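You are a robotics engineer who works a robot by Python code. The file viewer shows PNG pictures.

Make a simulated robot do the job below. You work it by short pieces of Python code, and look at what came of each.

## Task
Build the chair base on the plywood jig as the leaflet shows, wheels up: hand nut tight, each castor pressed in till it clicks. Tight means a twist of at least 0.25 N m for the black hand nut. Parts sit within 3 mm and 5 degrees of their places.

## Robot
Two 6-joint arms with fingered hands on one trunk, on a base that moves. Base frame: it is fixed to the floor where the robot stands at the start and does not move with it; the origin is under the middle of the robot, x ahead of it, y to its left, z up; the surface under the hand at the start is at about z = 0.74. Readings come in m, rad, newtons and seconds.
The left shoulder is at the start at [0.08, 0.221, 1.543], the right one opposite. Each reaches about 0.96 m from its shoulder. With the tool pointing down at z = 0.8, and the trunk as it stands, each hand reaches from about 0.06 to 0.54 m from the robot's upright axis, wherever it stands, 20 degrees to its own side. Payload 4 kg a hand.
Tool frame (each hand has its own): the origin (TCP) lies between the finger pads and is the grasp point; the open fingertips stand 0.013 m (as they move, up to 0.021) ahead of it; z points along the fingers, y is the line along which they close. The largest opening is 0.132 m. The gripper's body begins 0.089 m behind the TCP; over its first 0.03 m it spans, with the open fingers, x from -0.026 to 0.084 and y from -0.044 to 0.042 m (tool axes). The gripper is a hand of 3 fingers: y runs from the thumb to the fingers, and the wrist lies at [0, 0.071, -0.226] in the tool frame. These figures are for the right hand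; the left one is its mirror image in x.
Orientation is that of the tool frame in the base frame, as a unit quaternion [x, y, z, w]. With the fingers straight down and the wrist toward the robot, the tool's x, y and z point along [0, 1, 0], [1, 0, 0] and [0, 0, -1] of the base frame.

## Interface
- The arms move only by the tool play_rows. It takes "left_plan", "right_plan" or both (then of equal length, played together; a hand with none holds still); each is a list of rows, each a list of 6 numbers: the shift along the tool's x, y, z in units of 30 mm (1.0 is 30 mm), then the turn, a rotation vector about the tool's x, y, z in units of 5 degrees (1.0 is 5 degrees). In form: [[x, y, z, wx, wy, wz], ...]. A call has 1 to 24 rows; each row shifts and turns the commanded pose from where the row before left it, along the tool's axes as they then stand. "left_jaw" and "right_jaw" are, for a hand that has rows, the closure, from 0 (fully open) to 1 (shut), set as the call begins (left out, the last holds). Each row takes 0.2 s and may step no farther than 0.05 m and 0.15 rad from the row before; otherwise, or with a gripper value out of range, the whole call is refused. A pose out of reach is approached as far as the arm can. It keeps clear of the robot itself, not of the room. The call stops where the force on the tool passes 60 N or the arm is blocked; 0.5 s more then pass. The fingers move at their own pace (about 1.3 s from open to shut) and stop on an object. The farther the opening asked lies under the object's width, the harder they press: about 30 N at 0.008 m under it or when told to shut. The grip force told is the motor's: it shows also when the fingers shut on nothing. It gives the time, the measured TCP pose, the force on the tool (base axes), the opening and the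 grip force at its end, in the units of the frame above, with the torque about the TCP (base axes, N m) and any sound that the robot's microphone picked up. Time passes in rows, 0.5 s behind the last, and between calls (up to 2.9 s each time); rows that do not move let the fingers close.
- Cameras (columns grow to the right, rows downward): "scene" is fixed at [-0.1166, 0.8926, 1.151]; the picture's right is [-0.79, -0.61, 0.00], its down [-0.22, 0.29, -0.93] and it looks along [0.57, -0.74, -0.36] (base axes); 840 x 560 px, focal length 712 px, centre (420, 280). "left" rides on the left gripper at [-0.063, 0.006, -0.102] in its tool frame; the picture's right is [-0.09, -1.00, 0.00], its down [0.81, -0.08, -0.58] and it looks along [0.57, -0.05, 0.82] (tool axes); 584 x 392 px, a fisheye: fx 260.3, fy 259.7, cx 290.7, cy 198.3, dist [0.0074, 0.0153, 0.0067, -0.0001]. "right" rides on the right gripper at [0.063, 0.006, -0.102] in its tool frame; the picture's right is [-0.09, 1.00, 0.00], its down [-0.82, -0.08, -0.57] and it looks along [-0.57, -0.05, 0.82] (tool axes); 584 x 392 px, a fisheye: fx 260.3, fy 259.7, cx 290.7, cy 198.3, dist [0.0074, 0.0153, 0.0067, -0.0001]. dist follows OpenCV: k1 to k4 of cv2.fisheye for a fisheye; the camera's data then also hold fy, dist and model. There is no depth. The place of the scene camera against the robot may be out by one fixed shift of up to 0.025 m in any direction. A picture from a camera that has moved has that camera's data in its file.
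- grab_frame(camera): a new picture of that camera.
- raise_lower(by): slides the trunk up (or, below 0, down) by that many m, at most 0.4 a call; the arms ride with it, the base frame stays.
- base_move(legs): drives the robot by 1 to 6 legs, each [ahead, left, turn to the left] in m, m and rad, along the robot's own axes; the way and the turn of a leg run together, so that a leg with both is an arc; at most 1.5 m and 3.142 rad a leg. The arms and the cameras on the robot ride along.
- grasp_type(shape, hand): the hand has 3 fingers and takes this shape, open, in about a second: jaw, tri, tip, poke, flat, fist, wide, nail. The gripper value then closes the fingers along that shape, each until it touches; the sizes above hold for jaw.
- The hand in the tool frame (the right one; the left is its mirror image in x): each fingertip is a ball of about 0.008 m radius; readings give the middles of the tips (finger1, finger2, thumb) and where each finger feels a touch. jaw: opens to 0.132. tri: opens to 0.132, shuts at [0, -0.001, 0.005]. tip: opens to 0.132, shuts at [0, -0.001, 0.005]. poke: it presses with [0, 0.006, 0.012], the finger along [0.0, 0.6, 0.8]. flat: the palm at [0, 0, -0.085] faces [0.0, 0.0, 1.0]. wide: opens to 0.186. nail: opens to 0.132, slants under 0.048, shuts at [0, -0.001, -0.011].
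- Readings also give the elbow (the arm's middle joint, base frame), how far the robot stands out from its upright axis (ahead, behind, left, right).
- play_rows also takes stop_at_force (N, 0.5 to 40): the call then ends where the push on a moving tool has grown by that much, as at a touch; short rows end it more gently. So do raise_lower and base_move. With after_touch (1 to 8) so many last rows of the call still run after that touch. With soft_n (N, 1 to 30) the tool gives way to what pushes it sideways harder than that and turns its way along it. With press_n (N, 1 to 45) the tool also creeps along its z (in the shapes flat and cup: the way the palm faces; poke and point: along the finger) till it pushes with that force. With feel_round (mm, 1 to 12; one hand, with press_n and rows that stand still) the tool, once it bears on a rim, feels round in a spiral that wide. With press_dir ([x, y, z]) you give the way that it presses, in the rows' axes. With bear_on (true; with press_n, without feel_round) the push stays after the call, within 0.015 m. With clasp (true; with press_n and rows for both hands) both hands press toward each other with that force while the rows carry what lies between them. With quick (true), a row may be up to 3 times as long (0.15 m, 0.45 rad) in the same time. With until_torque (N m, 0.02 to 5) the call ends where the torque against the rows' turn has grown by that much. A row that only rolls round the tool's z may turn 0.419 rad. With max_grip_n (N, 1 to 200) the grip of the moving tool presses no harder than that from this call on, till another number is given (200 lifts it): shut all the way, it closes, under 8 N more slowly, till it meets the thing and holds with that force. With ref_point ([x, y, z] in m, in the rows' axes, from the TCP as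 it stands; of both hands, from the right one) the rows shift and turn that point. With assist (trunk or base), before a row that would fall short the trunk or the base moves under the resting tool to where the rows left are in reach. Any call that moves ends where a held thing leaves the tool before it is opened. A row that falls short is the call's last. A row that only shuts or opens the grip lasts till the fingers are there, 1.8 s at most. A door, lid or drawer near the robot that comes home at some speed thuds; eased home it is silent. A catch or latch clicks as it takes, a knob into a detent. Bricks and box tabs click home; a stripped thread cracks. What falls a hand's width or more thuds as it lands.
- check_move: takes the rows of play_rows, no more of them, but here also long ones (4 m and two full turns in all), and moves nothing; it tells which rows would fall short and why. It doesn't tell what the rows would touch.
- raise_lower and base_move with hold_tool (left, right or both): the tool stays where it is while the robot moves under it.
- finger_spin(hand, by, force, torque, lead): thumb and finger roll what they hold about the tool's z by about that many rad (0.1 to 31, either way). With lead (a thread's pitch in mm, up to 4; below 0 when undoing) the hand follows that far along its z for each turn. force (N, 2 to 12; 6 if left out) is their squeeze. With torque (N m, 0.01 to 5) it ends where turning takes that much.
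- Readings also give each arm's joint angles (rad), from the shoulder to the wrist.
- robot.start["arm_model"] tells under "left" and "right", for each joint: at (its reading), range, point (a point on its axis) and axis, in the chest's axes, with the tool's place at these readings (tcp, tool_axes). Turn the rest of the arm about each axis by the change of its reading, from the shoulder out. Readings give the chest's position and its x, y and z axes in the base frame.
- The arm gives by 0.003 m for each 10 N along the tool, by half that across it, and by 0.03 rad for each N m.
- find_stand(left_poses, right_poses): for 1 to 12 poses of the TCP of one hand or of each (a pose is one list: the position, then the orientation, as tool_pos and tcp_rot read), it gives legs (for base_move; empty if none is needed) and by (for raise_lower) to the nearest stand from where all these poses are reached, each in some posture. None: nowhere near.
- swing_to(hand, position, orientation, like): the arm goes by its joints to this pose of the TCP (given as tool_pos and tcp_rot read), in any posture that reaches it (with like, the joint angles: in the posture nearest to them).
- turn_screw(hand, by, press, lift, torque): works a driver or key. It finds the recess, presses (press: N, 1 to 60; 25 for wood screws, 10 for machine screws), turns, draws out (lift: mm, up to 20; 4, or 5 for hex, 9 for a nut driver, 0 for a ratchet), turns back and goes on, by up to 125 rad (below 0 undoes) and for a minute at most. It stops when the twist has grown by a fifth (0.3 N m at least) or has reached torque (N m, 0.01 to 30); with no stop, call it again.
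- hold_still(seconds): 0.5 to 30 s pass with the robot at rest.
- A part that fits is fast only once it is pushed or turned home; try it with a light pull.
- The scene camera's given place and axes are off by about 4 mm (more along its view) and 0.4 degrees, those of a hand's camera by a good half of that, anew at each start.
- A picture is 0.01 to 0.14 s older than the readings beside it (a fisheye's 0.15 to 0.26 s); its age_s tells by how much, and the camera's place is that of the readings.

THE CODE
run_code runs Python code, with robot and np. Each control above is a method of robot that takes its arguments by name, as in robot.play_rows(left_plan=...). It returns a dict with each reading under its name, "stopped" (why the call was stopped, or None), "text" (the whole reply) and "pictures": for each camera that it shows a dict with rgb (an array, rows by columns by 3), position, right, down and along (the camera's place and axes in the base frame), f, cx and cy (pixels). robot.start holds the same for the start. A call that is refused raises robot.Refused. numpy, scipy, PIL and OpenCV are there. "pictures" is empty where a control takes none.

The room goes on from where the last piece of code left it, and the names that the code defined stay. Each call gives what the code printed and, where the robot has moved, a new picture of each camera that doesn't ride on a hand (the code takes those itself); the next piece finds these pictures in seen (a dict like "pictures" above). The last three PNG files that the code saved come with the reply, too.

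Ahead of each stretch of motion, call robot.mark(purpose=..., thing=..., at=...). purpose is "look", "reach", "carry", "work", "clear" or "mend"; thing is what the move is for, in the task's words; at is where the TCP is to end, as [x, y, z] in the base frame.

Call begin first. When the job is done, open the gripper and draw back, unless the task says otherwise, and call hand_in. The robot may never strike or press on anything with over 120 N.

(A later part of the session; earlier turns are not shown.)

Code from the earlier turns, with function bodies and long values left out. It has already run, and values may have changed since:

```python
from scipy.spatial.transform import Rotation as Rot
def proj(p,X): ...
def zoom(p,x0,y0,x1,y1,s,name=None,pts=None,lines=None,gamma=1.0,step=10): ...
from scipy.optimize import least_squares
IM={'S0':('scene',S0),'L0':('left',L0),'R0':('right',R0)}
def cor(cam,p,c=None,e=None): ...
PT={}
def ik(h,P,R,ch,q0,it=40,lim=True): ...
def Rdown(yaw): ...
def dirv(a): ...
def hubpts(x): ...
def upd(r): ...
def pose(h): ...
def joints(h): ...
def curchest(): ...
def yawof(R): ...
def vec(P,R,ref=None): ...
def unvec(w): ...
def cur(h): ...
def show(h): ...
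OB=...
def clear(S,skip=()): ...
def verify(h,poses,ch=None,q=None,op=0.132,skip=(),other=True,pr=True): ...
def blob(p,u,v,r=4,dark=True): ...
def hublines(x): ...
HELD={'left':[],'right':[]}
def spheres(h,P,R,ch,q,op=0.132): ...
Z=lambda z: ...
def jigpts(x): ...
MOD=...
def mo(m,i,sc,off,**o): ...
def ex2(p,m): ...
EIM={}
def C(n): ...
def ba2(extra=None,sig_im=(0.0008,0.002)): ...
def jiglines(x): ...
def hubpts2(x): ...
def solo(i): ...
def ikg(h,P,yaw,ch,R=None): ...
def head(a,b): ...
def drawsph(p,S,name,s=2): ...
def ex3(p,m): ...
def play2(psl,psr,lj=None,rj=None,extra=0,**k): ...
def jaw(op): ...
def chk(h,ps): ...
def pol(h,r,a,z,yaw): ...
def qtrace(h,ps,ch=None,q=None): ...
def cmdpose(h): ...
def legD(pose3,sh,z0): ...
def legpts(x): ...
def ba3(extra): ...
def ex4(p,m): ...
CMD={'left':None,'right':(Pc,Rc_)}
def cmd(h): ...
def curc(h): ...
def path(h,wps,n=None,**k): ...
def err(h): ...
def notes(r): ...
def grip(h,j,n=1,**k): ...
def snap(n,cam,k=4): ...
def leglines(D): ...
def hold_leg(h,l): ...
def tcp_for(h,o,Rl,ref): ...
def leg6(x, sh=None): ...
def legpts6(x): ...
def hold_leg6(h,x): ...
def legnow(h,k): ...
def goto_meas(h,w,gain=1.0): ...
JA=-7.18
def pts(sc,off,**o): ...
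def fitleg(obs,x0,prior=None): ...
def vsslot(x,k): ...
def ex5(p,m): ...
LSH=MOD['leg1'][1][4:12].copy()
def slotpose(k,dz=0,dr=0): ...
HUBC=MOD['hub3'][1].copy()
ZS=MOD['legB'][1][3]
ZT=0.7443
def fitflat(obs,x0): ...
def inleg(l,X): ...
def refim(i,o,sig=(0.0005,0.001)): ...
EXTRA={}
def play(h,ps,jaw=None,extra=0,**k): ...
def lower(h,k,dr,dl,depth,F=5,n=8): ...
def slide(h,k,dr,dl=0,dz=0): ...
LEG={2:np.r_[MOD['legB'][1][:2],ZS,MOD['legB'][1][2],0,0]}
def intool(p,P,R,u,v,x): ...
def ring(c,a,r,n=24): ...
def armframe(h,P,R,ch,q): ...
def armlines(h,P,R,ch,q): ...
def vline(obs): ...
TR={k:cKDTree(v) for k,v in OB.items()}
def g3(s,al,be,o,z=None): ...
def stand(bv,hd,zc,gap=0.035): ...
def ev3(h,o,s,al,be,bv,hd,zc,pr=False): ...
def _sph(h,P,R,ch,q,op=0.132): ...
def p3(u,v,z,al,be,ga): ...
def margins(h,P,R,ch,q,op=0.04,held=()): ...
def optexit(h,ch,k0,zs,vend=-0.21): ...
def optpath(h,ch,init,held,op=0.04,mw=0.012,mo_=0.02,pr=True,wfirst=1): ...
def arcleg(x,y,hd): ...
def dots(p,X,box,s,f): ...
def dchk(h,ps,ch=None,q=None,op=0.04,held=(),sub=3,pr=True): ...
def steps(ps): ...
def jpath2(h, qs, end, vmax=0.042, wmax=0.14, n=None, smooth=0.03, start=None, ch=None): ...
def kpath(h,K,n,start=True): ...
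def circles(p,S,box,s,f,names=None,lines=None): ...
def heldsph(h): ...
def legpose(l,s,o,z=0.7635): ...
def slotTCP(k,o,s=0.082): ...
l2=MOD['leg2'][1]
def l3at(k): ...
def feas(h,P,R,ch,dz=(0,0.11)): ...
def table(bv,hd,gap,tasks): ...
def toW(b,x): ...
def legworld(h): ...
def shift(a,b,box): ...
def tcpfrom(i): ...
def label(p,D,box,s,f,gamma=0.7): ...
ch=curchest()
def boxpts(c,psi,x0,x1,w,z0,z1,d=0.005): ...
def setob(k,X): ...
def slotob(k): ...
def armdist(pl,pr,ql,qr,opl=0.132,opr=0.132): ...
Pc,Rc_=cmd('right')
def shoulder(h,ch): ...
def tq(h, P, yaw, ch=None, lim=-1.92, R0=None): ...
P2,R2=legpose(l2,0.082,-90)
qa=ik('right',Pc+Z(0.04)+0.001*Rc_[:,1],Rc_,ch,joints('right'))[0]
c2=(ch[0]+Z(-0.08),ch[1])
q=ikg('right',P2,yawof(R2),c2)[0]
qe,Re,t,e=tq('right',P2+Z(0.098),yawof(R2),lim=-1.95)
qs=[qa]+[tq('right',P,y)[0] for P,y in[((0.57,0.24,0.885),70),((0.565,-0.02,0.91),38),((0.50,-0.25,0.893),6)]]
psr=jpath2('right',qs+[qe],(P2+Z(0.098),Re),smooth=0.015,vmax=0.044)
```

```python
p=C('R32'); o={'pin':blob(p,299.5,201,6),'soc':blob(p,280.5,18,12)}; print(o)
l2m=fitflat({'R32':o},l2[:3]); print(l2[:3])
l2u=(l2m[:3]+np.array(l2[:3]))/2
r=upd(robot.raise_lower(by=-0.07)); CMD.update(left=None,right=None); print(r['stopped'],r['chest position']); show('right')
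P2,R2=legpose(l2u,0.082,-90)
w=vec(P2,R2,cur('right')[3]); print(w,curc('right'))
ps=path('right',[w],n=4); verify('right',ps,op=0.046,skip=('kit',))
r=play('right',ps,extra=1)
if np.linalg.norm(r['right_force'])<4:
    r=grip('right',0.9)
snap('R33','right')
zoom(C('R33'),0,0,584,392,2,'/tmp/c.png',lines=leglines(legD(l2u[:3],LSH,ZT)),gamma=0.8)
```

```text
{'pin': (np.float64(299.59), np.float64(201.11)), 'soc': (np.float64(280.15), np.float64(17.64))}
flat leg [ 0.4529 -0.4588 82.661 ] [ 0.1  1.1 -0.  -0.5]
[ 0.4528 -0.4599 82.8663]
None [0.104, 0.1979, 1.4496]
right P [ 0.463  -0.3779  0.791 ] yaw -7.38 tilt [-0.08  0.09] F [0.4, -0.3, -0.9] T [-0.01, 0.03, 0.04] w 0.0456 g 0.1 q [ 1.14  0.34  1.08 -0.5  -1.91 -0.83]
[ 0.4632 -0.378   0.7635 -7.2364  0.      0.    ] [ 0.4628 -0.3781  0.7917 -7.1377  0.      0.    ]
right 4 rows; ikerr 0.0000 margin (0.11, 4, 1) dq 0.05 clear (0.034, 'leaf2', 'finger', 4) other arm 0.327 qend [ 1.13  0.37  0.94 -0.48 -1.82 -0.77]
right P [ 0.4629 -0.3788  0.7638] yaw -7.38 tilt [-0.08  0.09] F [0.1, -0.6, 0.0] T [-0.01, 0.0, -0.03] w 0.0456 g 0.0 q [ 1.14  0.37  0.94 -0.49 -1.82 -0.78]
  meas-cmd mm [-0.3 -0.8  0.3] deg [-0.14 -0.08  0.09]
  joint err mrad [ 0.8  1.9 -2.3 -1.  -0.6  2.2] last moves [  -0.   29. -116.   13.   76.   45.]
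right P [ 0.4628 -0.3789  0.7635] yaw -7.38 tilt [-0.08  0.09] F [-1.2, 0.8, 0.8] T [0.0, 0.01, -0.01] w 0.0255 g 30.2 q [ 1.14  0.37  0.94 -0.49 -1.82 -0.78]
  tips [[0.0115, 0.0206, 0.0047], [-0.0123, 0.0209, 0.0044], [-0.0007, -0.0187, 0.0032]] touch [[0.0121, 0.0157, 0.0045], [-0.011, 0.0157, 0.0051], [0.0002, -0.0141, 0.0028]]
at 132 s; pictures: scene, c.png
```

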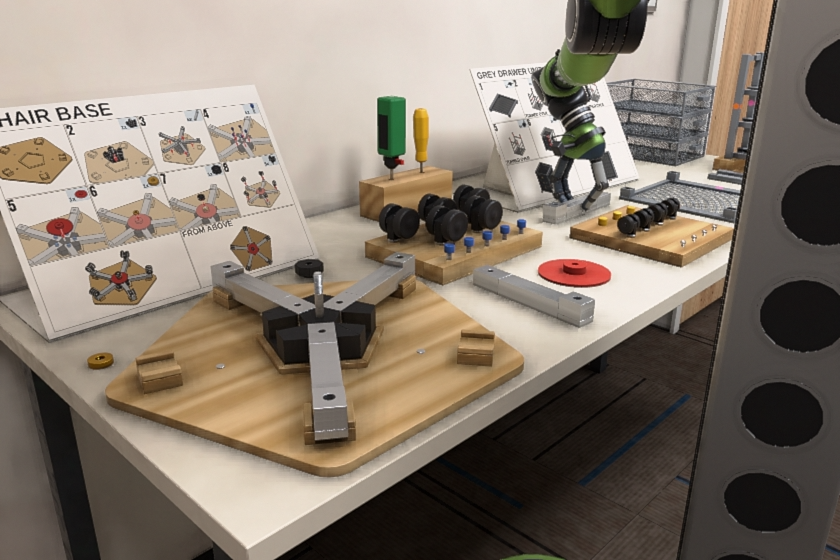

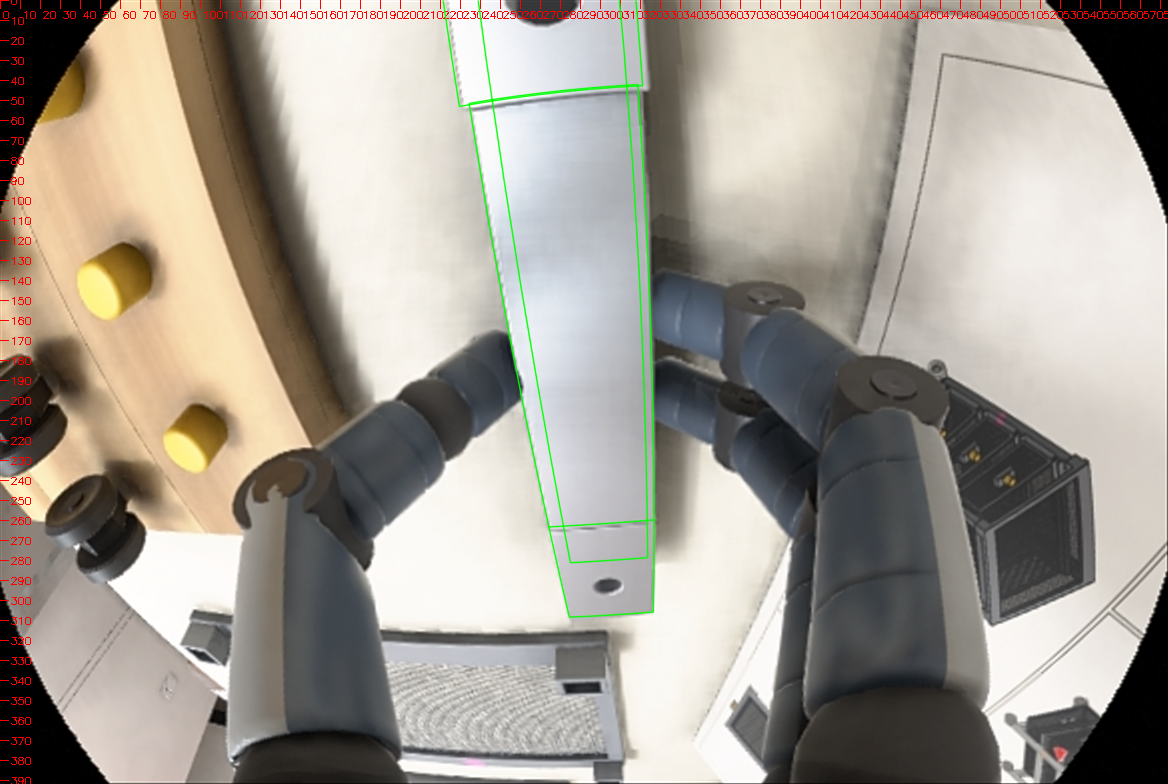

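```python
ch=curchest(); x2=np.r_[l2u[:2]+0.0005*dirv(-7)[:2],ZT,l2u[2],0,0]; hold_leg6('right',x2); HELD['right']=heldsph('right')
wh=tcp_for('right',*slotpose(1,0.031,0.001),-25); print(wh); Ph,Rh=unvec(wh)
Pc,Rc_=cmd('right')
wp=[(Pc+Z(0.045),-7.3),((0.485,-0.30,0.885),-8),((0.545,-0.03,0.915),-14),((0.535,0.25,0.912),-20),((0.50,0.43,0.89),-24.5),(Ph+Z(0.03),wh[3])]
qs=[]
for P,y in wp:
    q,R,t,e=tq('right',P,y); qs.append(q); print(q.round(2),t)
qe=ik('right',Ph,Rh,ch,qs[-1])[0]
ps=jpath2('right',qs+[qe],(Ph,Rh),smooth=0.012,vmax=0.045); steps(ps); verify('right',ps,op=0.026,skip=('hub','kit'))
q=joints('right')
for b in ps:
    q=ik('right',*b,ch,q)[0]; print(b[0].round(3),vec(*b)[3:].round(0),clear(spheres('right',*b,ch,q,0.026)))
```

```text
[  0.4934   0.4701   0.8205 -25.3238  -0.0455   0.1052]
[ 1.13  0.25  1.27 -0.51 -1.91 -0.81] 6
[ 0.96 -0.1   1.89 -0.45 -1.91 -0.6 ] 27
[ 0.36 -0.36  2.2   0.1  -1.9   0.11] 36
[-0.28 -0.08  1.94  0.61 -1.91  0.93] 23
[-0.64  0.4   1.27  0.69 -1.82  1.43] 0
[-0.7   0.5   1.    0.68 -1.64  1.37] 0
max step 0.043 m 0.134 rad
right 25 rows; ikerr 0.0000 margin (0.09, 4, 2) dq 0.24 clear (0.002, 'castors', 'held', 6) other arm 0.293 qend [-0.7   0.53  0.86  0.68 -1.56  1.31]
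[ 0.463 -0.378  0.764] [-7.  0.  0.] (0.005, 'kit', 'thumb')
[ 0.464 -0.379  0.783] [-7. -2. -1.] (0.015, 'kit', 'thumb')
[ 0.467 -0.375  0.815] [-7. -6. -4.] (0.03, 'kit', 'thumb')
[ 0.474 -0.358  0.842] [ -7. -12.  -9.] (0.047, 'kit', 'thumb')
[ 0.482 -0.327  0.869] [ -8. -18. -14.] (0.044, 'castors', 'held')
[ 0.49  -0.29   0.888] [ -8. -21. -19.] (0.011, 'castors', 'held')
[ 0.504 -0.25   0.896] [ -9. -20. -23.] (0.002, 'castors', 'held')
[ 0.518 -0.209  0.901] [ -9. -19. -27.] (0.011, 'castors', 'held')
[ 0.53  -0.168  0.906] [-10. -16. -31.] (0.02, 'castors', 'held')
[ 0.538 -0.126  0.91 ] [-11. -12. -33.] (0.031, 'castors', 'held')
[ 0.543 -0.083  0.913] [-12.  -8. -35.] (0.04, 'castors', 'thumb')
[ 0.546 -0.04   0.915] [-14.  -4. -36.] (0.037, 'castors', 'held')
[0.55  0.003 0.915] [-15.  -0. -36.] (0.031, 'castors', 'held')
[0.553 0.046 0.915] [-16.   4. -34.] (0.024, 'castors', 'held')
[0.555 0.089 0.914] [-18.   7. -32.] (0.018, 'castors', 'held')
[0.554 0.132 0.914] [-19.  11. -29.] (0.013, 'castors', 'held')
[0.55  0.175 0.914] [-19.  13. -25.] (0.016, 'castors', 'held')
[0.543 0.218 0.913] [-20.  15. -21.] (0.049, 'castors', 'held')
[0.534 0.26  0.911] [-20.  14. -17.] (0.058, 'leg4', 'held')
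[0.529 0.303 0.908] [-22.  11. -12.] (0.067, 'leg4', 'held')
[0.523 0.346 0.905] [-23.   8.  -8.] (0.071, 'leg4', 'held')
[0.515 0.388 0.901] [-25.   4.  -4.] (0.051, 'stud', 'held')
[0.502 0.428 0.891] [-25.   0.  -0.] (0.027, 'stud', 'held')
[0.494 0.461 0.866] [-25.  -0.   0.] (0.015, 'stud', 'held')
[0.494 0.471 0.836] [-25.  -0.   0.] (0.019, 'hub', 'held')
[0.493 0.47  0.821] [-25.  -0.   0.] (0.005, 'hub', 'held')
at 132 s; pictures: none, as the robot has not moved
```

```python
def tq2(h,P,yaw,ax,ch=None,lim=-1.92):
    ch=curchest() if ch is None else ch; P=np.array(P,float); R0=Rdown(yaw); q,e,rel=ikg(h,P,yaw,ch,R0); t=0; R=R0
    while q[4]<lim and t<60:
        t+=1; R=Rot.from_rotvec(np.radians(t)*ax).as_matrix()@R0; q,e=ik(h,P,R,ch,q,lim=False)
    return q,R,t,e
wp=[(Pc+Z(0.045),-7.3),((0.485,-0.31,0.885),-8),((0.52,-0.17,0.905),-11),((0.545,-0.03,0.908),-14),((0.55,0.11,0.908),-17),((0.535,0.27,0.905),-20),((0.505,0.44,0.895),-24.5),(Ph+Z(0.03)+0.002*dirv(65),wh[3])]
qs=[]
for P,y in wp:
    q,R,t,e=tq2('right',P,y,dirv(y-90)); qs.append(q); print(q.round(2),t)
ps=jpath2('right',qs+[qe],(Ph,Rh),smooth=0.012,vmax=0.045); steps(ps); q_,em,mm,wo=verify('right',ps,op=0.026,skip=('hub','kit'))
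q=joints('right')
for b in ps:
    q=ik('right',*b,ch,q)[0]; print(b[0].round(3),vec(*b)[3:].round(0),clear(spheres('right',*b,ch,q,0.026)))
chk('right',ps)
```

```text
[ 1.17  0.27  1.25 -0.45 -1.92 -0.88] 6
[ 1.2  -0.04  1.85 -0.14 -1.92 -0.87] 30
[ 0.84 -0.29  2.12 -0.04 -1.91 -0.43] 35
[ 0.28 -0.35  2.17  0.02 -1.91  0.2 ] 35
[-0.25 -0.24  2.09  0.06 -1.91  0.8 ] 35
[-0.61  0.03  1.83  0.17 -1.92  1.25] 30
[-0.65  0.43  1.24  0.69 -1.81  1.43] 0
[-0.7   0.5   0.99  0.68 -1.64  1.37] 0
max step 0.045 m 0.139 rad
right 25 rows; ikerr 0.0000 margin (0.08, 4, 4) dq 0.23 clear (0.01, 'leg0', 'held', 25) other arm 0.293 qend [-0.7   0.53  0.86  0.68 -1.56  1.31]
[ 0.463 -0.378  0.764] [-7.  0.  0.] (0.005, 'kit', 'thumb')
[ 0.464 -0.379  0.784] [-7.  0. -2.] (0.015, 'kit', 'thumb')
[ 0.468 -0.376  0.815] [-8. -2. -8.] (0.03, 'kit', 'thumb')
[ 0.477 -0.364  0.84 ] [ -8.  -4. -15.] (0.046, 'kit', 'thumb')
[ 0.486 -0.341  0.864] [ -8.  -4. -23.] (0.054, 'castors', 'held')
[ 0.487 -0.304  0.887] [ -8.  -4. -30.] (0.029, 'castors', 'held')
[ 0.495 -0.261  0.896] [ -8.  -5. -33.] (0.024, 'castors', 'held')
[ 0.508 -0.219  0.901] [ -9.  -6. -34.] (0.03, 'castors', 'held')
[ 0.52  -0.176  0.905] [-11.  -7. -34.] (0.032, 'castors', 'thumb')
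[ 0.533 -0.133  0.907] [-12.  -7. -34.] (0.034, 'castors', 'thumb')
[ 0.542 -0.09   0.908] [-13.  -8. -34.] (0.035, 'castors', 'thumb')
[ 0.546 -0.045  0.908] [-14.  -8. -34.] (0.036, 'castors', 'thumb')
[ 0.548 -0.001  0.908] [-15.  -9. -34.] (0.036, 'castors', 'thumb')
[0.552 0.043 0.908] [-15. -10. -34.] (0.036, 'castors', 'thumb')
[0.553 0.088 0.908] [-16. -10. -34.] (0.037, 'castors', 'held')
[0.549 0.132 0.908] [-17. -10. -33.] (0.036, 'castors', 'held')
[0.545 0.177 0.907] [-18. -10. -32.] (0.036, 'castors', 'held')
[0.539 0.221 0.906] [-19. -10. -31.] (0.058, 'castors', 'held')
[0.536 0.265 0.905] [-20. -10. -29.] (0.08, 'leg4', 'held')
[0.535 0.31  0.902] [-22.  -8. -23.] (0.08, 'stud', 'thumb')
[0.528 0.353 0.901] [-22.  -5. -16.] (0.073, 'stud', 'thumb')
[0.518 0.394 0.902] [-23.  -1.  -9.] (0.056, 'stud', 'held')
[0.507 0.433 0.899] [-24.   0.  -1.] (0.036, 'stud', 'held')
[0.497 0.463 0.868] [-25.  -0.   0.] (0.019, 'stud', 'held')
[0.494 0.471 0.836] [-25.  -0.   0.] (0.02, 'hub', 'held')
[0.493 0.47  0.821] [-25.  -0.   0.] (0.005, 'hub', 'held')
every row is in reach
at 132 s; pictures: scene
```

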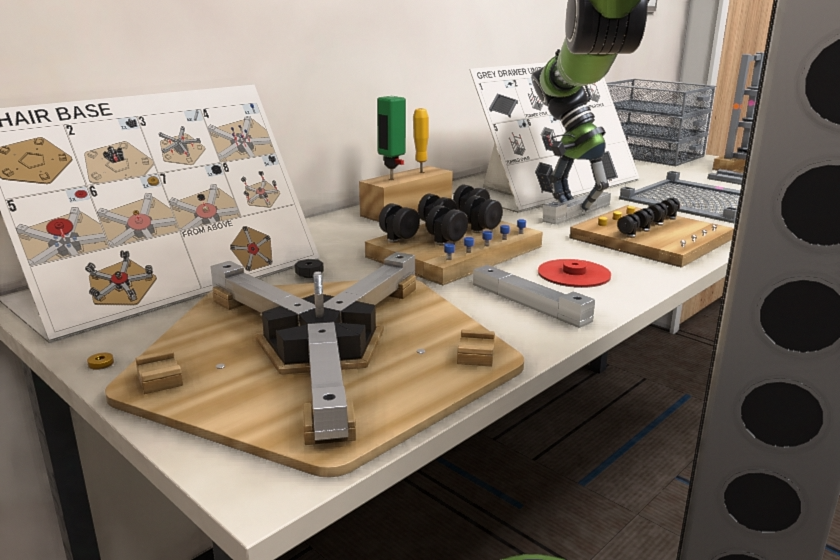

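```python
def interp(a,b,t): return a[0]+(b[0]-a[0])*t,a[1]@Rot.from_rotvec(Rot.from_matrix(a[1].T@b[1]).as_rotvec()*t).as_matrix()
def slowend(ps,k,m):
    n=len(ps)-1; u=np.linspace(n-k,n,m+1)[1:]; return ps[:n-k+1]+[interp(ps[min(int(t),n-1)],ps[min(int(t),n-1)+1],t-min(int(t),n-1)) for t in u]
ps=slowend(ps,4,6)
robot.mark(purpose='carry',thing='leg',at=[float(x) for x in (Ph-Z(0.031)).round(3)])
r=play('right',ps,extra=1); legnow('right',1)
snap('R34','right'); snap('S22','scene'); x0=legworld('right')
D={**jigpts(MOD['jig'][1]),**hubpts(HUBC),'washer':PT['washer'],'nut':PT['nut']}
label(C('R34'),D,(0,0,584,392),2,'/tmp/a.png',0.7); label(C('R34'),D,(190,220,400,370),5,'/tmp/b.png',0.55)
zoom(C('S22'),120,270,340,390,5,'/tmp/c.png',gamma=0.7)
```

```text
right P [0.4939 0.4692 0.8221] yaw -25.16 tilt [-0.28  0.23] F [0.0, 0.7, -1.2] T [0.0, -0.03, 0.04] w 0.0257 g 29.8 q [-0.7   0.51  0.9   0.68 -1.58  1.31]
  meas-cmd mm [ 0.5 -0.9  1.6] deg [ 0.16 -0.24  0.12]
  joint err mrad [ 1.4  1.6  2.  -1.5 -8.9  2.1] last moves [ -13.   43. -211.   -5.  145.  -93.]
  leg vs slot: radial 0.4 lateral -1.1 up 32.9 | cradle end lateral -0.7 up 32.3 | yaw 0.16 pitch 0.27 roll 0.01
at 139 s; pictures: scene, a.png, b.png, c.png
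```

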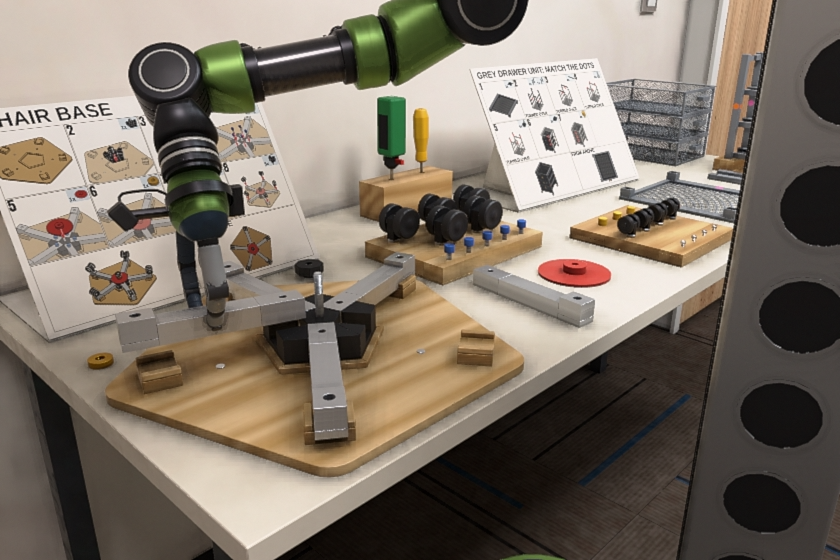

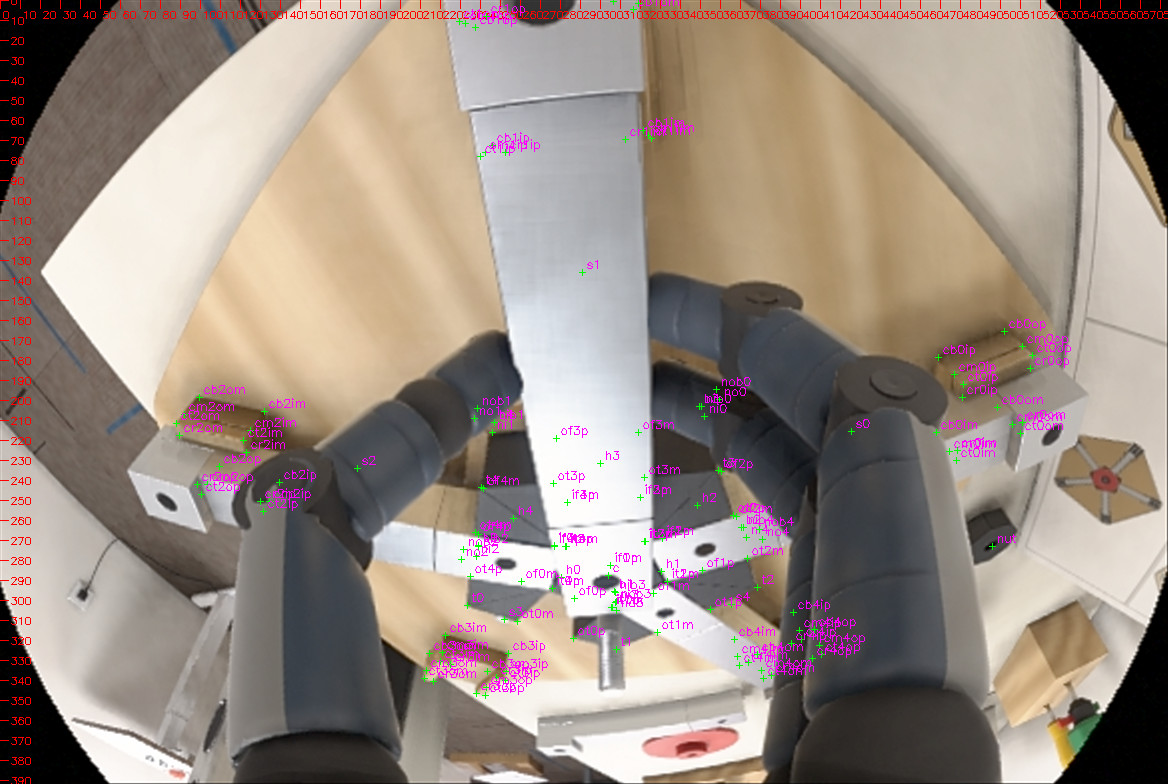

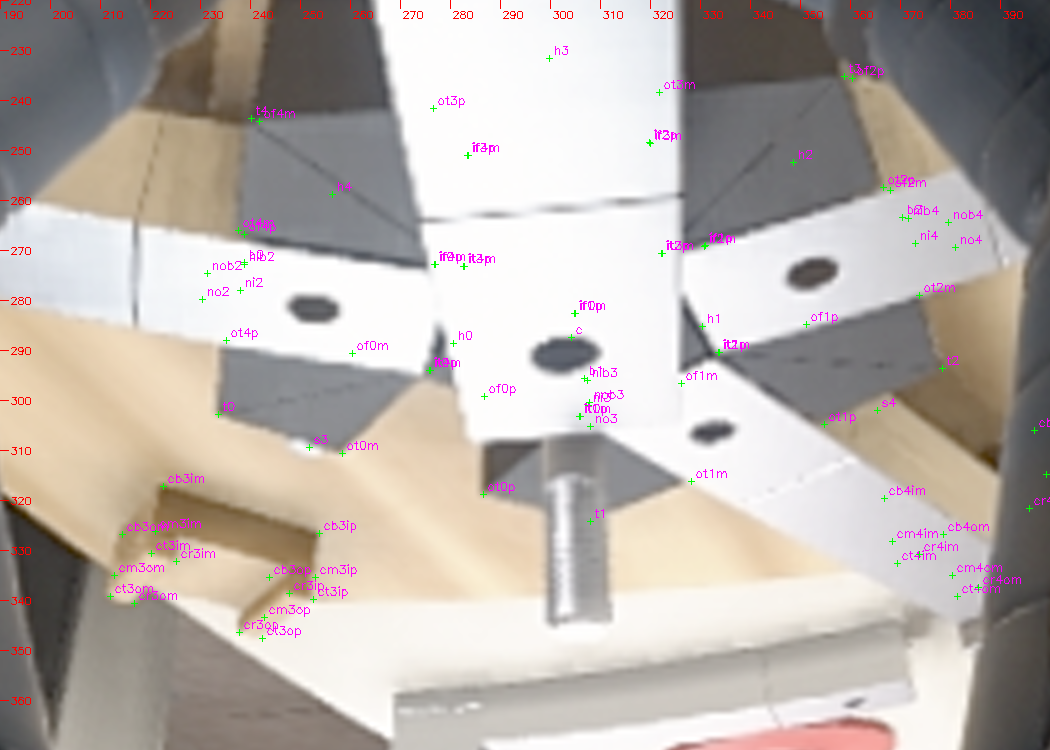

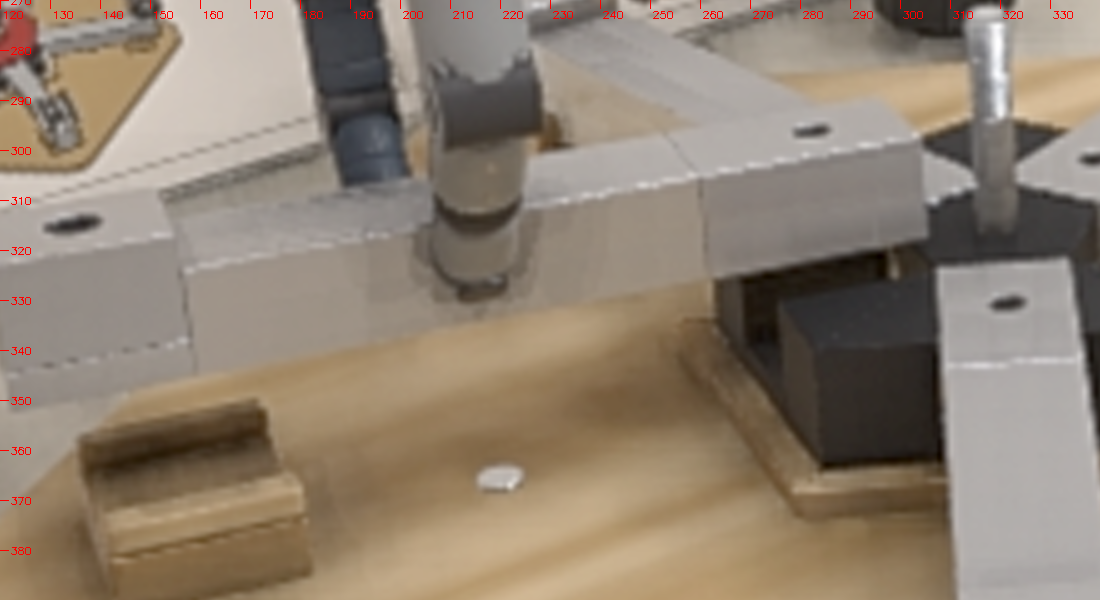

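```python
p=C('R34')
for k in(0,2,4):
    Dk=leg6(np.r_[LEG[k][:2],ZS,LEG[k][3],0,0]); EXTRA['P%d'%k]=Dk['pin']; EXTRA['S%d'%k]=Dk['soc']
o={**pts(5,(190,220),t4=(247,116),t3=(838,76),t2=(941,367),t0=(218,414),ot0p=(483,492),ot1m=(686,481),t1=(589,518)),'P2':blob(p,252.7,281.8,8),'P0':blob(p,352.4,274.6,8),'P4':blob(p,332.4,306.2,7),'S2':blob(p,83.5,251,9),'S0':blob(p,525.5,217.5,9)}
refim('R34',o,sig=(0.002,0.004))
zoom(p,200,0,350,80,7,'/tmp/a.png',gamma=1.2)
oh={**pts(5,(190,220),sem=(682,196),sep=(420,221),itp=(470,443),itm=(681,428)),'pin':blob(p,303,291,10),**pts(2,(0,0),stp=(463,111),stm=(644,91))}
s_=C('S22'); osn={**pts(5,(120,270),itp=(919,139),ibp=(928,240),itm=(880,100),slp=(184,271),sep=(701,181)),'pin':blob(s_,282.3,296.3,5),'soc':blob(s_,134.5,314.8,8)}
x=fitleg({'R34':oh,'S22':osn},x0); vsslot(x,1)
x1=fitleg({'R34':oh},x0); vsslot(x1,1)
```

```text
R34 [ 0.9 -0.1 -0.6 -0.8 -1.1  1.4] [ 0.1  0.2  0.1 -0.3 -0.5 -0.1 -0.4 -0.4 -0.5 -0.   0.5 -0.4 -0.2  0.3  0.2  0.3  0.2  0.7  0.   0.1  0.1 -0.1 -0.  -0.2]
leg [ 0.4594  0.3943  0.8011 64.3956  1.6127 -0.1587] res [-0.7 -0.4  0.1 -1.6 -0.  -1.5 -1.3 -2.3  0.4 -0.3 -0.5  0.6  0.5  0.9  1.3 -0.8 -0.2 -1.6  0.  -2.4 -3.1  0.9 -1.  -2.   1.2  0.5  0.2 -0.1]
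  radial -1.0 lateral -0.8 up 30.8 yaw -0.42 roll,pitch [ 1.61 -0.16]
leg [ 0.4594  0.3941  0.8017 64.4415  1.7423  0.2656] res [-0.3  0.3  0.3 -0.7  0.2  0.2 -0.8 -0.8  0.7  1.1 -0.1 -0.2  0.   0.1]
  radial -1.1 lateral -0.8 up 31.4 yaw -0.38 roll,pitch [1.74 0.27]
at 139 s; pictures: a.png
```

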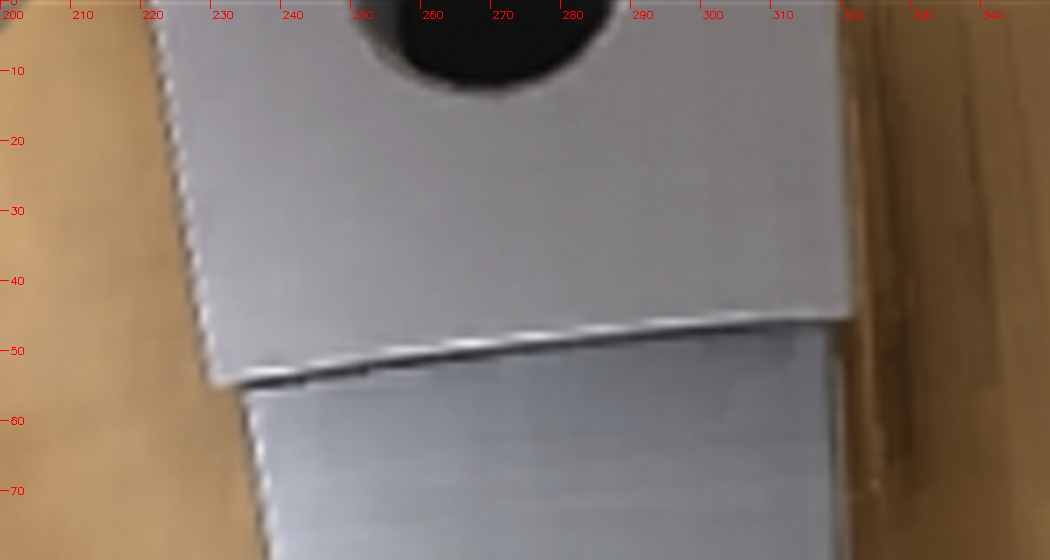

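```python
def level(h,k,x,dz=0.0265,dr=0.0007):
    # move by the measured error of the leg, from the commanded pose
    Rl=Rot.from_euler('ZYX',[x[3],x[5],x[4]],degrees=True).as_matrix(); o,Rs=slotpose(k,dz,dr); Pc,Rc_=cmd(h); dR=Rs@Rl.T
    tgt=(o+dR@(Pc-x[:3]),dR@Rc_); return play(h,[cmd(h),interp(cmd(h),tgt,0.55),tgt],extra=1)
xx=(x+x1)/2; xx[4]=1.4; hold_leg6('right',xx)
r=level('right',1,xx); legnow('right',1)
snap('R35','right'); snap('S23','scene'); x0=legworld('right')
def autoref(i,names,r=7,sig=(0.002,0.004),extra={}):
    o=dict(extra)
    for n in names:
        u,v=proj(C(i),EXTRA[n][None])[0]; o[n]=blob(C(i),u,v,r+2*(n[0]=='S'))
    refim(i,o,sig=sig); return o
o=autoref('R35',['P0','P2','P4','S0','S2'])
s_=C('S23'); Dl=leg6(x0); osn={n:blob(s_,*proj(s_,Dl[n][None])[0],r_) for n,r_ in(('pin',5),('soc',8))}
x=fitleg({'R35':oh,'S23':osn},x0); vsslot(x,1)
x1=fitleg({'R35':oh},x0); vsslot(x1,1)
label(C('R35'),D,(190,220,400,370),5,'/tmp/b.png',0.55)
zoom(C('S23'),110,270,340,390,5,'/tmp/c.png',gamma=0.7,lines=leglines(leg6(x)))
```

```text
right P [0.4939 0.4715 0.8172] yaw -25.16 tilt [-0.82 -1.06] F [0.3, -0.1, -1.5] T [-0.02, 0.04, 0.02] w 0.0257 g 29.9 q [-0.71  0.51  0.89  0.66 -1.56  1.32]
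  meas-cmd mm [ 1.5 -0.9  1.2] deg [-0.24 -0.22  0.12]
  joint err mrad [ 3.1  1.9  0.5 -0.5 -4.5  5.1] last moves [-14.   6. -19. -22.  21.  -3.]
  leg vs slot: radial 1.0 lateral -0.4 up 26.1 | cradle end lateral -1.4 up 26.2 | yaw -0.40 pitch -0.02 roll 0.00
R35 [ 2.2 -0.7  0.8 -7.4 -1.7  1.2] [ 0.5  0.9  0.1  1.3  0.   0.1 -0.8 -0.9 -0.  -2.2]
leg [ 0.4583  0.3964  0.7979 64.3778  0.4411  0.2153] res [-0.3  0.2  0.2 -0.6  0.1 -0.6 -1.  -1.7  0.7  0.6 -1.2 -0.4  1.2 -0.3  1.5 -3.   0.8  0.5]
  radial 0.5 lateral 1.1 up 27.6 yaw -0.44 roll,pitch [0.44 0.22]
leg [ 0.4582  0.3961  0.798  64.4002  0.3376  0.6957] res [-0.3  0.3  0.3 -0.7  0.2  0.2 -0.8 -0.8  0.7  1.1 -0.1 -0.2  0.   0.1]
  radial 0.1 lateral 1.1 up 27.7 yaw -0.42 roll,pitch [0.34 0.7 ]
at 140 s; pictures: scene, b.png, c.png
```

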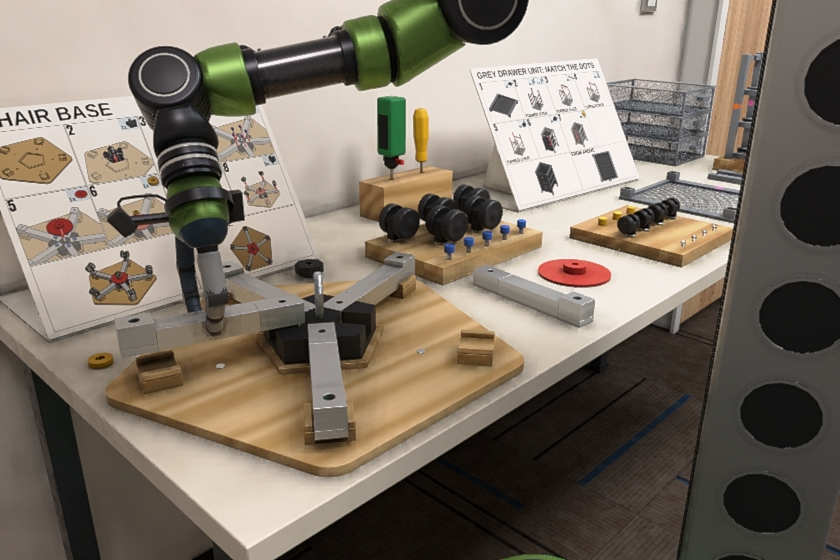

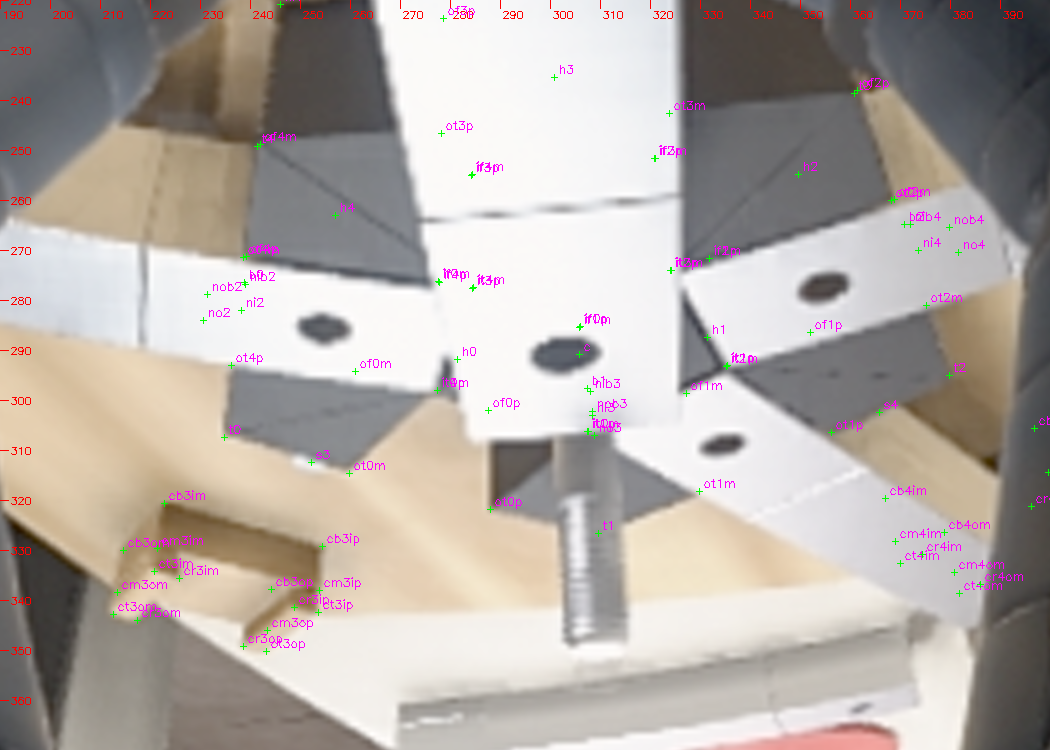

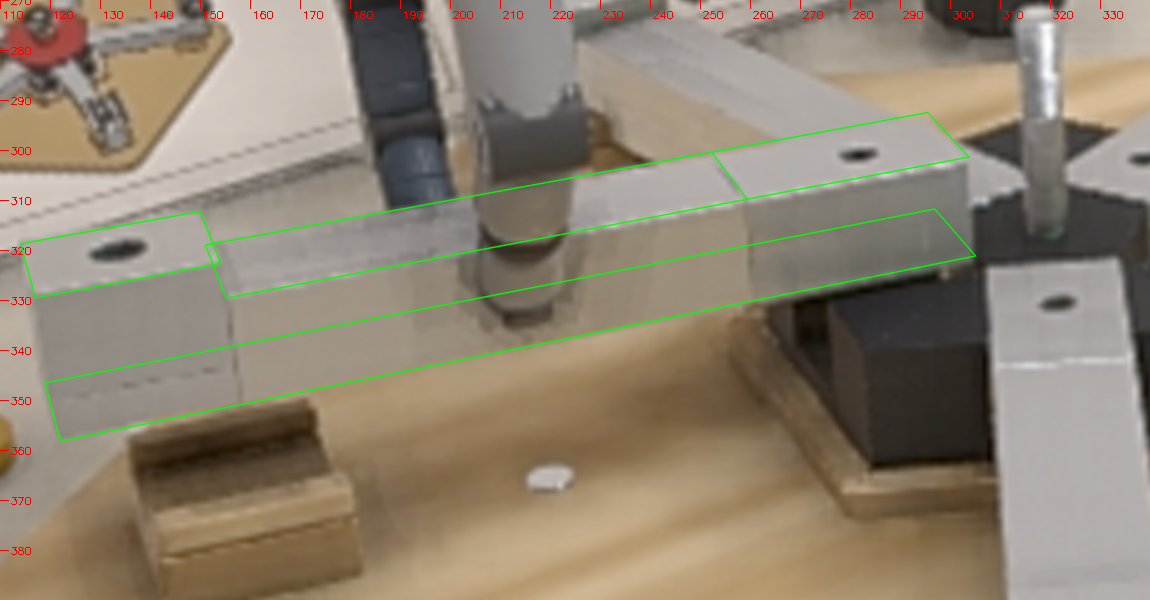

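```python
EIM.pop('R35'); p=C('R35')
o={**pts(5,(190,220),t4=(256,141),t3=(848,92),t2=(951,380),t0=(226,437),ot0p=(491,513),ot1m=(697,498),t1=(598,536)),'P2':blob(p,254.7,285.8,8),'P0':blob(p,354.6,277.4,8),'P4':blob(p,334.4,308.8,7)}
refim('R35',o,sig=(0.002,0.004))
osn.update(pts(5,(110,270),itp=(967,163),ibp=(976,262),slp=(229,299),sep=(748,205)))
x=fitleg({'R35':oh,'S23':osn},x0); vsslot(x,1)
x1=fitleg({'R35':oh},x0); vsslot(x1,1)
zoom(C('R35'),50,190,130,290,7,'/tmp/a.png',pts=[EXTRA['S2']])
```

```text
R35 [ 2.8  1.6 -0.5  3.8 -4.5 -0.2] [ 0.2  0.3  0.7 -0.4 -0.6 -0.7 -0.5 -0.  -0.3 -0.5  0.2 -0.9 -0.2 -0.1  0.   1.   0.2  0.8 -0.1  0.4]
leg [ 0.4594  0.3957  0.7978 64.2463 -2.5091  0.0379] res [-0.7 -0.3  0.3 -5.4 -0.3 -4.  -1.5 -1.3  0.2 -1.4  0.9 -0.6 -1.5  0.7  2.3 -2.8  1.8 -0.6  1.8 -1.7 -1.2 -3.3 -1.3 -0.1 -0.1 -2.1]
  radial 0.2 lateral -0.2 up 27.4 yaw -0.57 roll,pitch [-2.51  0.04]
leg [ 0.4585  0.3962  0.7988 64.3861  0.4555  0.043 ] res [-0.3  0.3  0.3 -0.7  0.2  0.2 -0.8 -0.8  0.7  1.1 -0.1 -0.2  0.   0.1]
  radial 0.3 lateral 0.9 up 28.5 yaw -0.43 roll,pitch [0.46 0.04]
at 140 s; pictures: a.png
```

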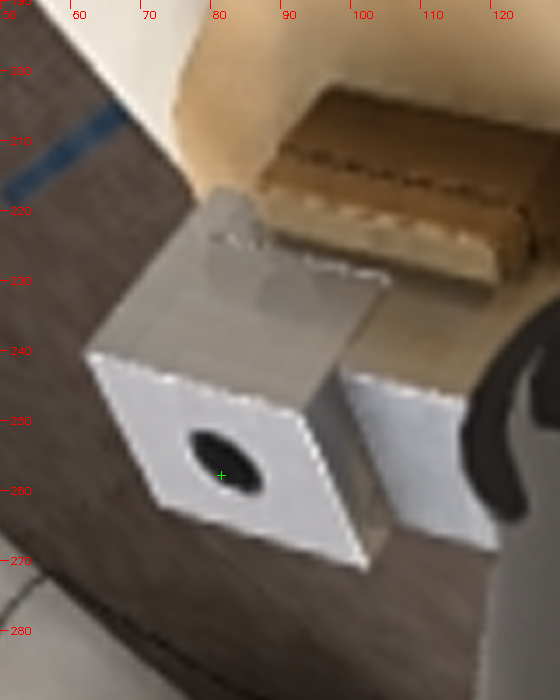

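```python
def worldpts(): return {**jigpts(MOD['jig'][1]),**hubpts(HUBC),'stud':PT['stud3'],'nut':PT['nut'],'washer':PT['washer'],**EXTRA}
def fitall(i,ow,oh,si,osn,x0,sig=(0.0015,0.004)):
    Dw=worldpts(); W=np.array([Dw[n] for n in ow]); uw=np.array(list(ow.values())); uh=np.array(list(oh.values())); us=np.array(list(osn.values())); ps_=C(si)
    def f(z):
        p=cor(*IM[i],None,z[6:]); Dl=leg6(z[:6])
        return np.r_[((proj(p,W)-uw)/0.5).ravel(),((proj(p,np.array([Dl[n] for n in oh]))-uh)/0.5).ravel(),((proj(ps_,np.array([Dl[n] for n in osn]))-us)/0.4).ravel(),z[6:]/np.repeat(sig,3)]
    s=least_squares(f,np.r_[x0,np.zeros(6)],x_scale=[.001]*3+[1]*3+[.001]*6,loss='soft_l1',f_scale=2); EIM[i]=s.x[6:]
    a,b=2*len(ow),2*len(ow)+2*len(oh); print('cam',(s.x[6:]*1000).round(1),'\n world',s.fun[:a].round(1),'\n hand',s.fun[a:b].round(1),'\n scene',s.fun[b:-6].round(1)); return s.x[:6]
o['S2']=blob(p,82.3,256,9); o['S0']=blob(p,526,215,9); print(o['S2'],o['S0'])
x=fitall('R35',o,oh,'S23',osn,x0); vsslot(x,1)
```

```text
(np.float64(82.29), np.float64(255.98)) (np.float64(526.95), np.float64(218.24))
cam [ 2.8  0.5  0.3 -0.9 -6.8 -4.2] 
 world [ 0.9  1.1  2.8  0.7 -0.6 -0.4 -1.  -0.3 -0.4 -1.   0.7 -1.4 -0.2 -0.1  0.4  2.2  1.1  2.8  0.1  1.3 -1.4  2.6 -0.4  0.3] 
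 hand [-0.5  0.3  0.2 -3.1 -0.1 -2.4 -1.2 -1.3  0.4 -0.4 -0.1 -0.4 -0.1  0.4] 
 scene [ 1.7 -1.8  1.3  0.1  1.3 -1.8 -0.4 -2.4 -0.9 -0.2 -0.  -2.1]
  radial 0.3 lateral 0.5 up 27.3 yaw -0.42 roll,pitch [-0.94  0.04]
at 140 s; pictures: none, as the robot has not moved
```

```python
hold_leg6('right',x)
d,e,a=lower('right',1,0.0003,-0.0001,0.030)
snap('R36','right'); snap('S24','scene'); x0=legworld('right')
label(C('R36'),{k:v for k,v in worldpts().items() if k in('t0','t1','t2','t3','t4','ot0p','ot1m','P0','P2','P4')},(190,240,410,390),5,'/tmp/b.png',0.55)
zoom(C('S24'),110,290,340,410,5,'/tmp/c.png',gamma=0.7)
```

```text
STOPPED stopped in row 9 (right hand): the force on the tool changed by as much as was asked; the commanded pose now lies on the row's line, as far along as the tool got
  >> stopped in row 9 (right hand): the force on the tool changed by as much as was asked; the commanded pose now lies on the row's line, as far along as the tool got
right P [0.4941 0.4718 0.7918] yaw -25.16 tilt [-0.82 -1.06] F [2.4, -1.3, -2.9] T [-0.03, -0.06, 0.02] w 0.026 g 29.5 q [-0.71  0.54  0.77  0.66 -1.48  1.26]
  leg vs slot: radial 0.7 lateral 0.5 up 1.9 | cradle end lateral -0.6 up 1.8 | yaw -0.42 pitch 0.04 roll -0.94
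at 143 s; pictures: scene, b.png, c.png
```

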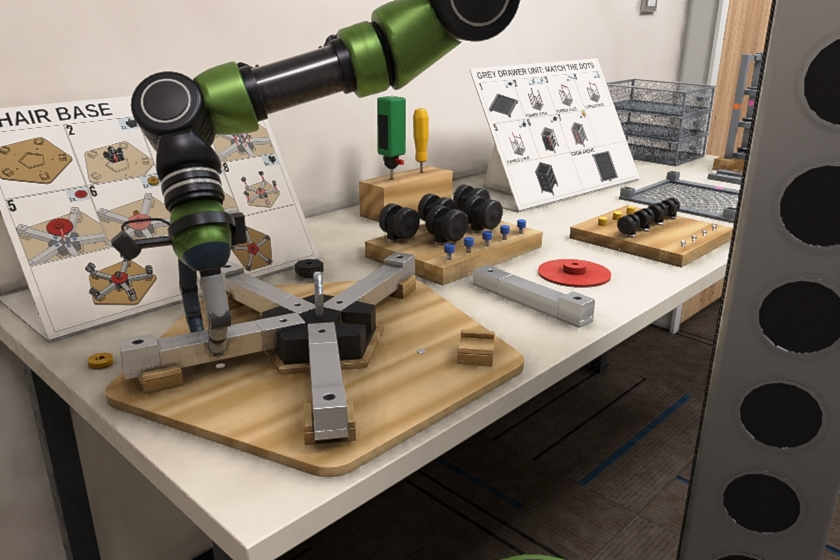

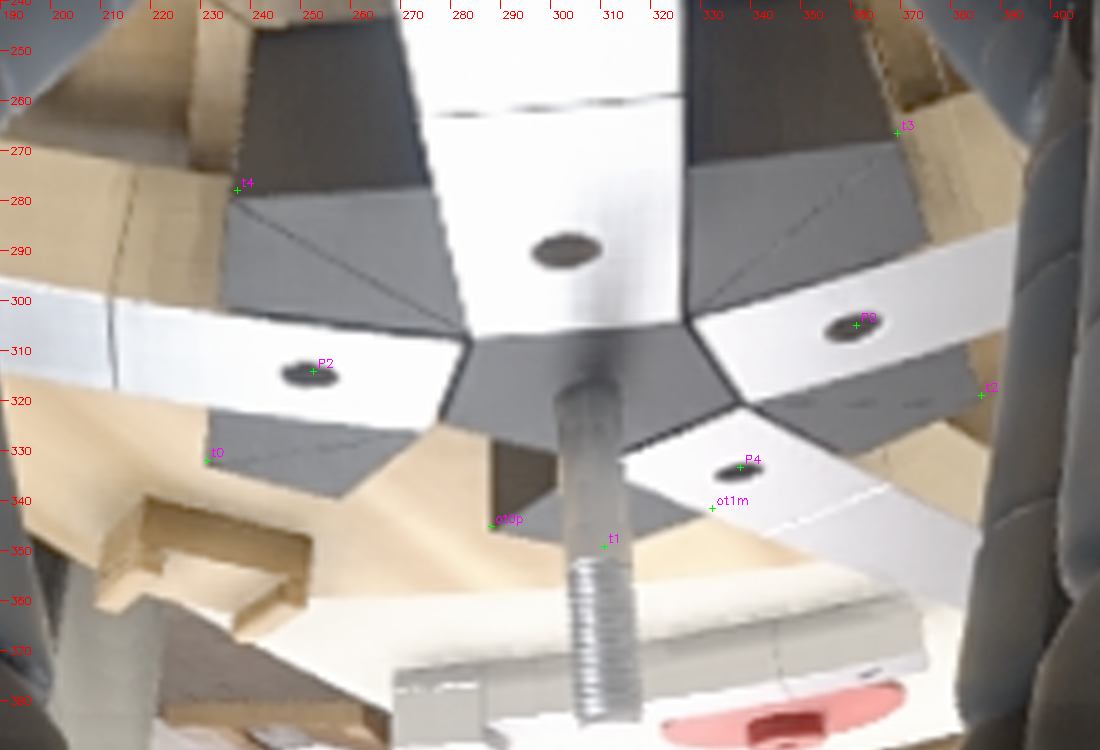

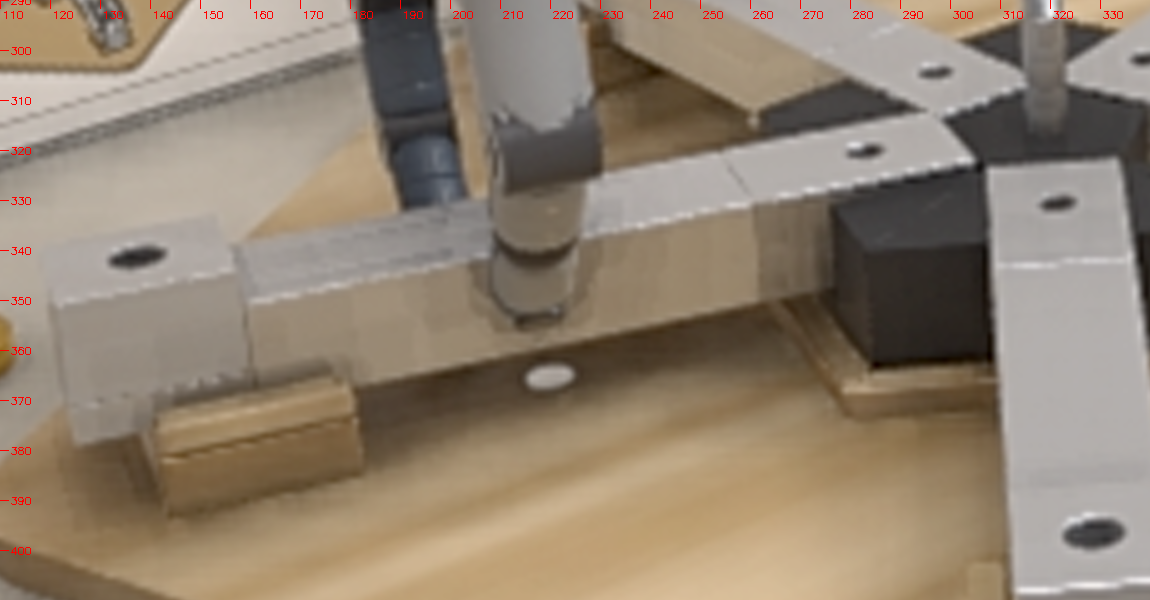

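```python
p=C('R36'); s_=C('S24')
o={**pts(5,(190,240),t4=(231,199),t3=(895,141),t2=(981,398),t0=(206,462),ot0p=(492,531),ot1m=(708,511)),'P2':blob(p,252,315,8),'P0':blob(p,360.5,305.4,8),'P4':blob(p,337.7,334.3,7)}
oh={**pts(5,(190,240),sem=(682,95),sep=(421,117),itp=(471,338),itm=(682,320)),'pin':blob(p,303.2,290,10),**pts(2,(0,0),stp=(463,111),stm=(644,91))}
osn={**pts(5,(110,290),itp=(974,163),slp=(249,302),sep=(751,203),otp=(52,304)),'pin':blob(s_,283,320.3,5),'soc':blob(s_,137.5,341.3,8)}
x=fitall('R36',o,oh,'S24',osn,x0); vsslot(x,1)
print((pose('right')[0]-cmd('right')[0])*1000)
```

```text
cam [ 1.  -0.3  0.2  1.6 -1.6  2.3] 
 world [ 0.3 -1.7 -0.7 -1.7 -0.7  0.4 -0.3  0.7 -1.  -0.5  1.   0.2  0.5  0.   0.2  0.8 -0.3 -0.3] 
 hand [ 0.3 -0.4  0.6  0.2  0.6  0.4 -0.6  0.3 -0.2  0.5 -1.   0.3  1.  -0. ] 
 scene [-0.4 -0.4 -4.2  0.7  1.7  0.7  0.5  0.1  0.1  1.6 -0.4  0. ]
  radial 1.0 lateral 0.3 up 1.3 yaw -0.25 roll,pitch [ 0.34 -0.51]
[ 0.7798 -0.586  -1.7247]
at 143 s; pictures: scene
```

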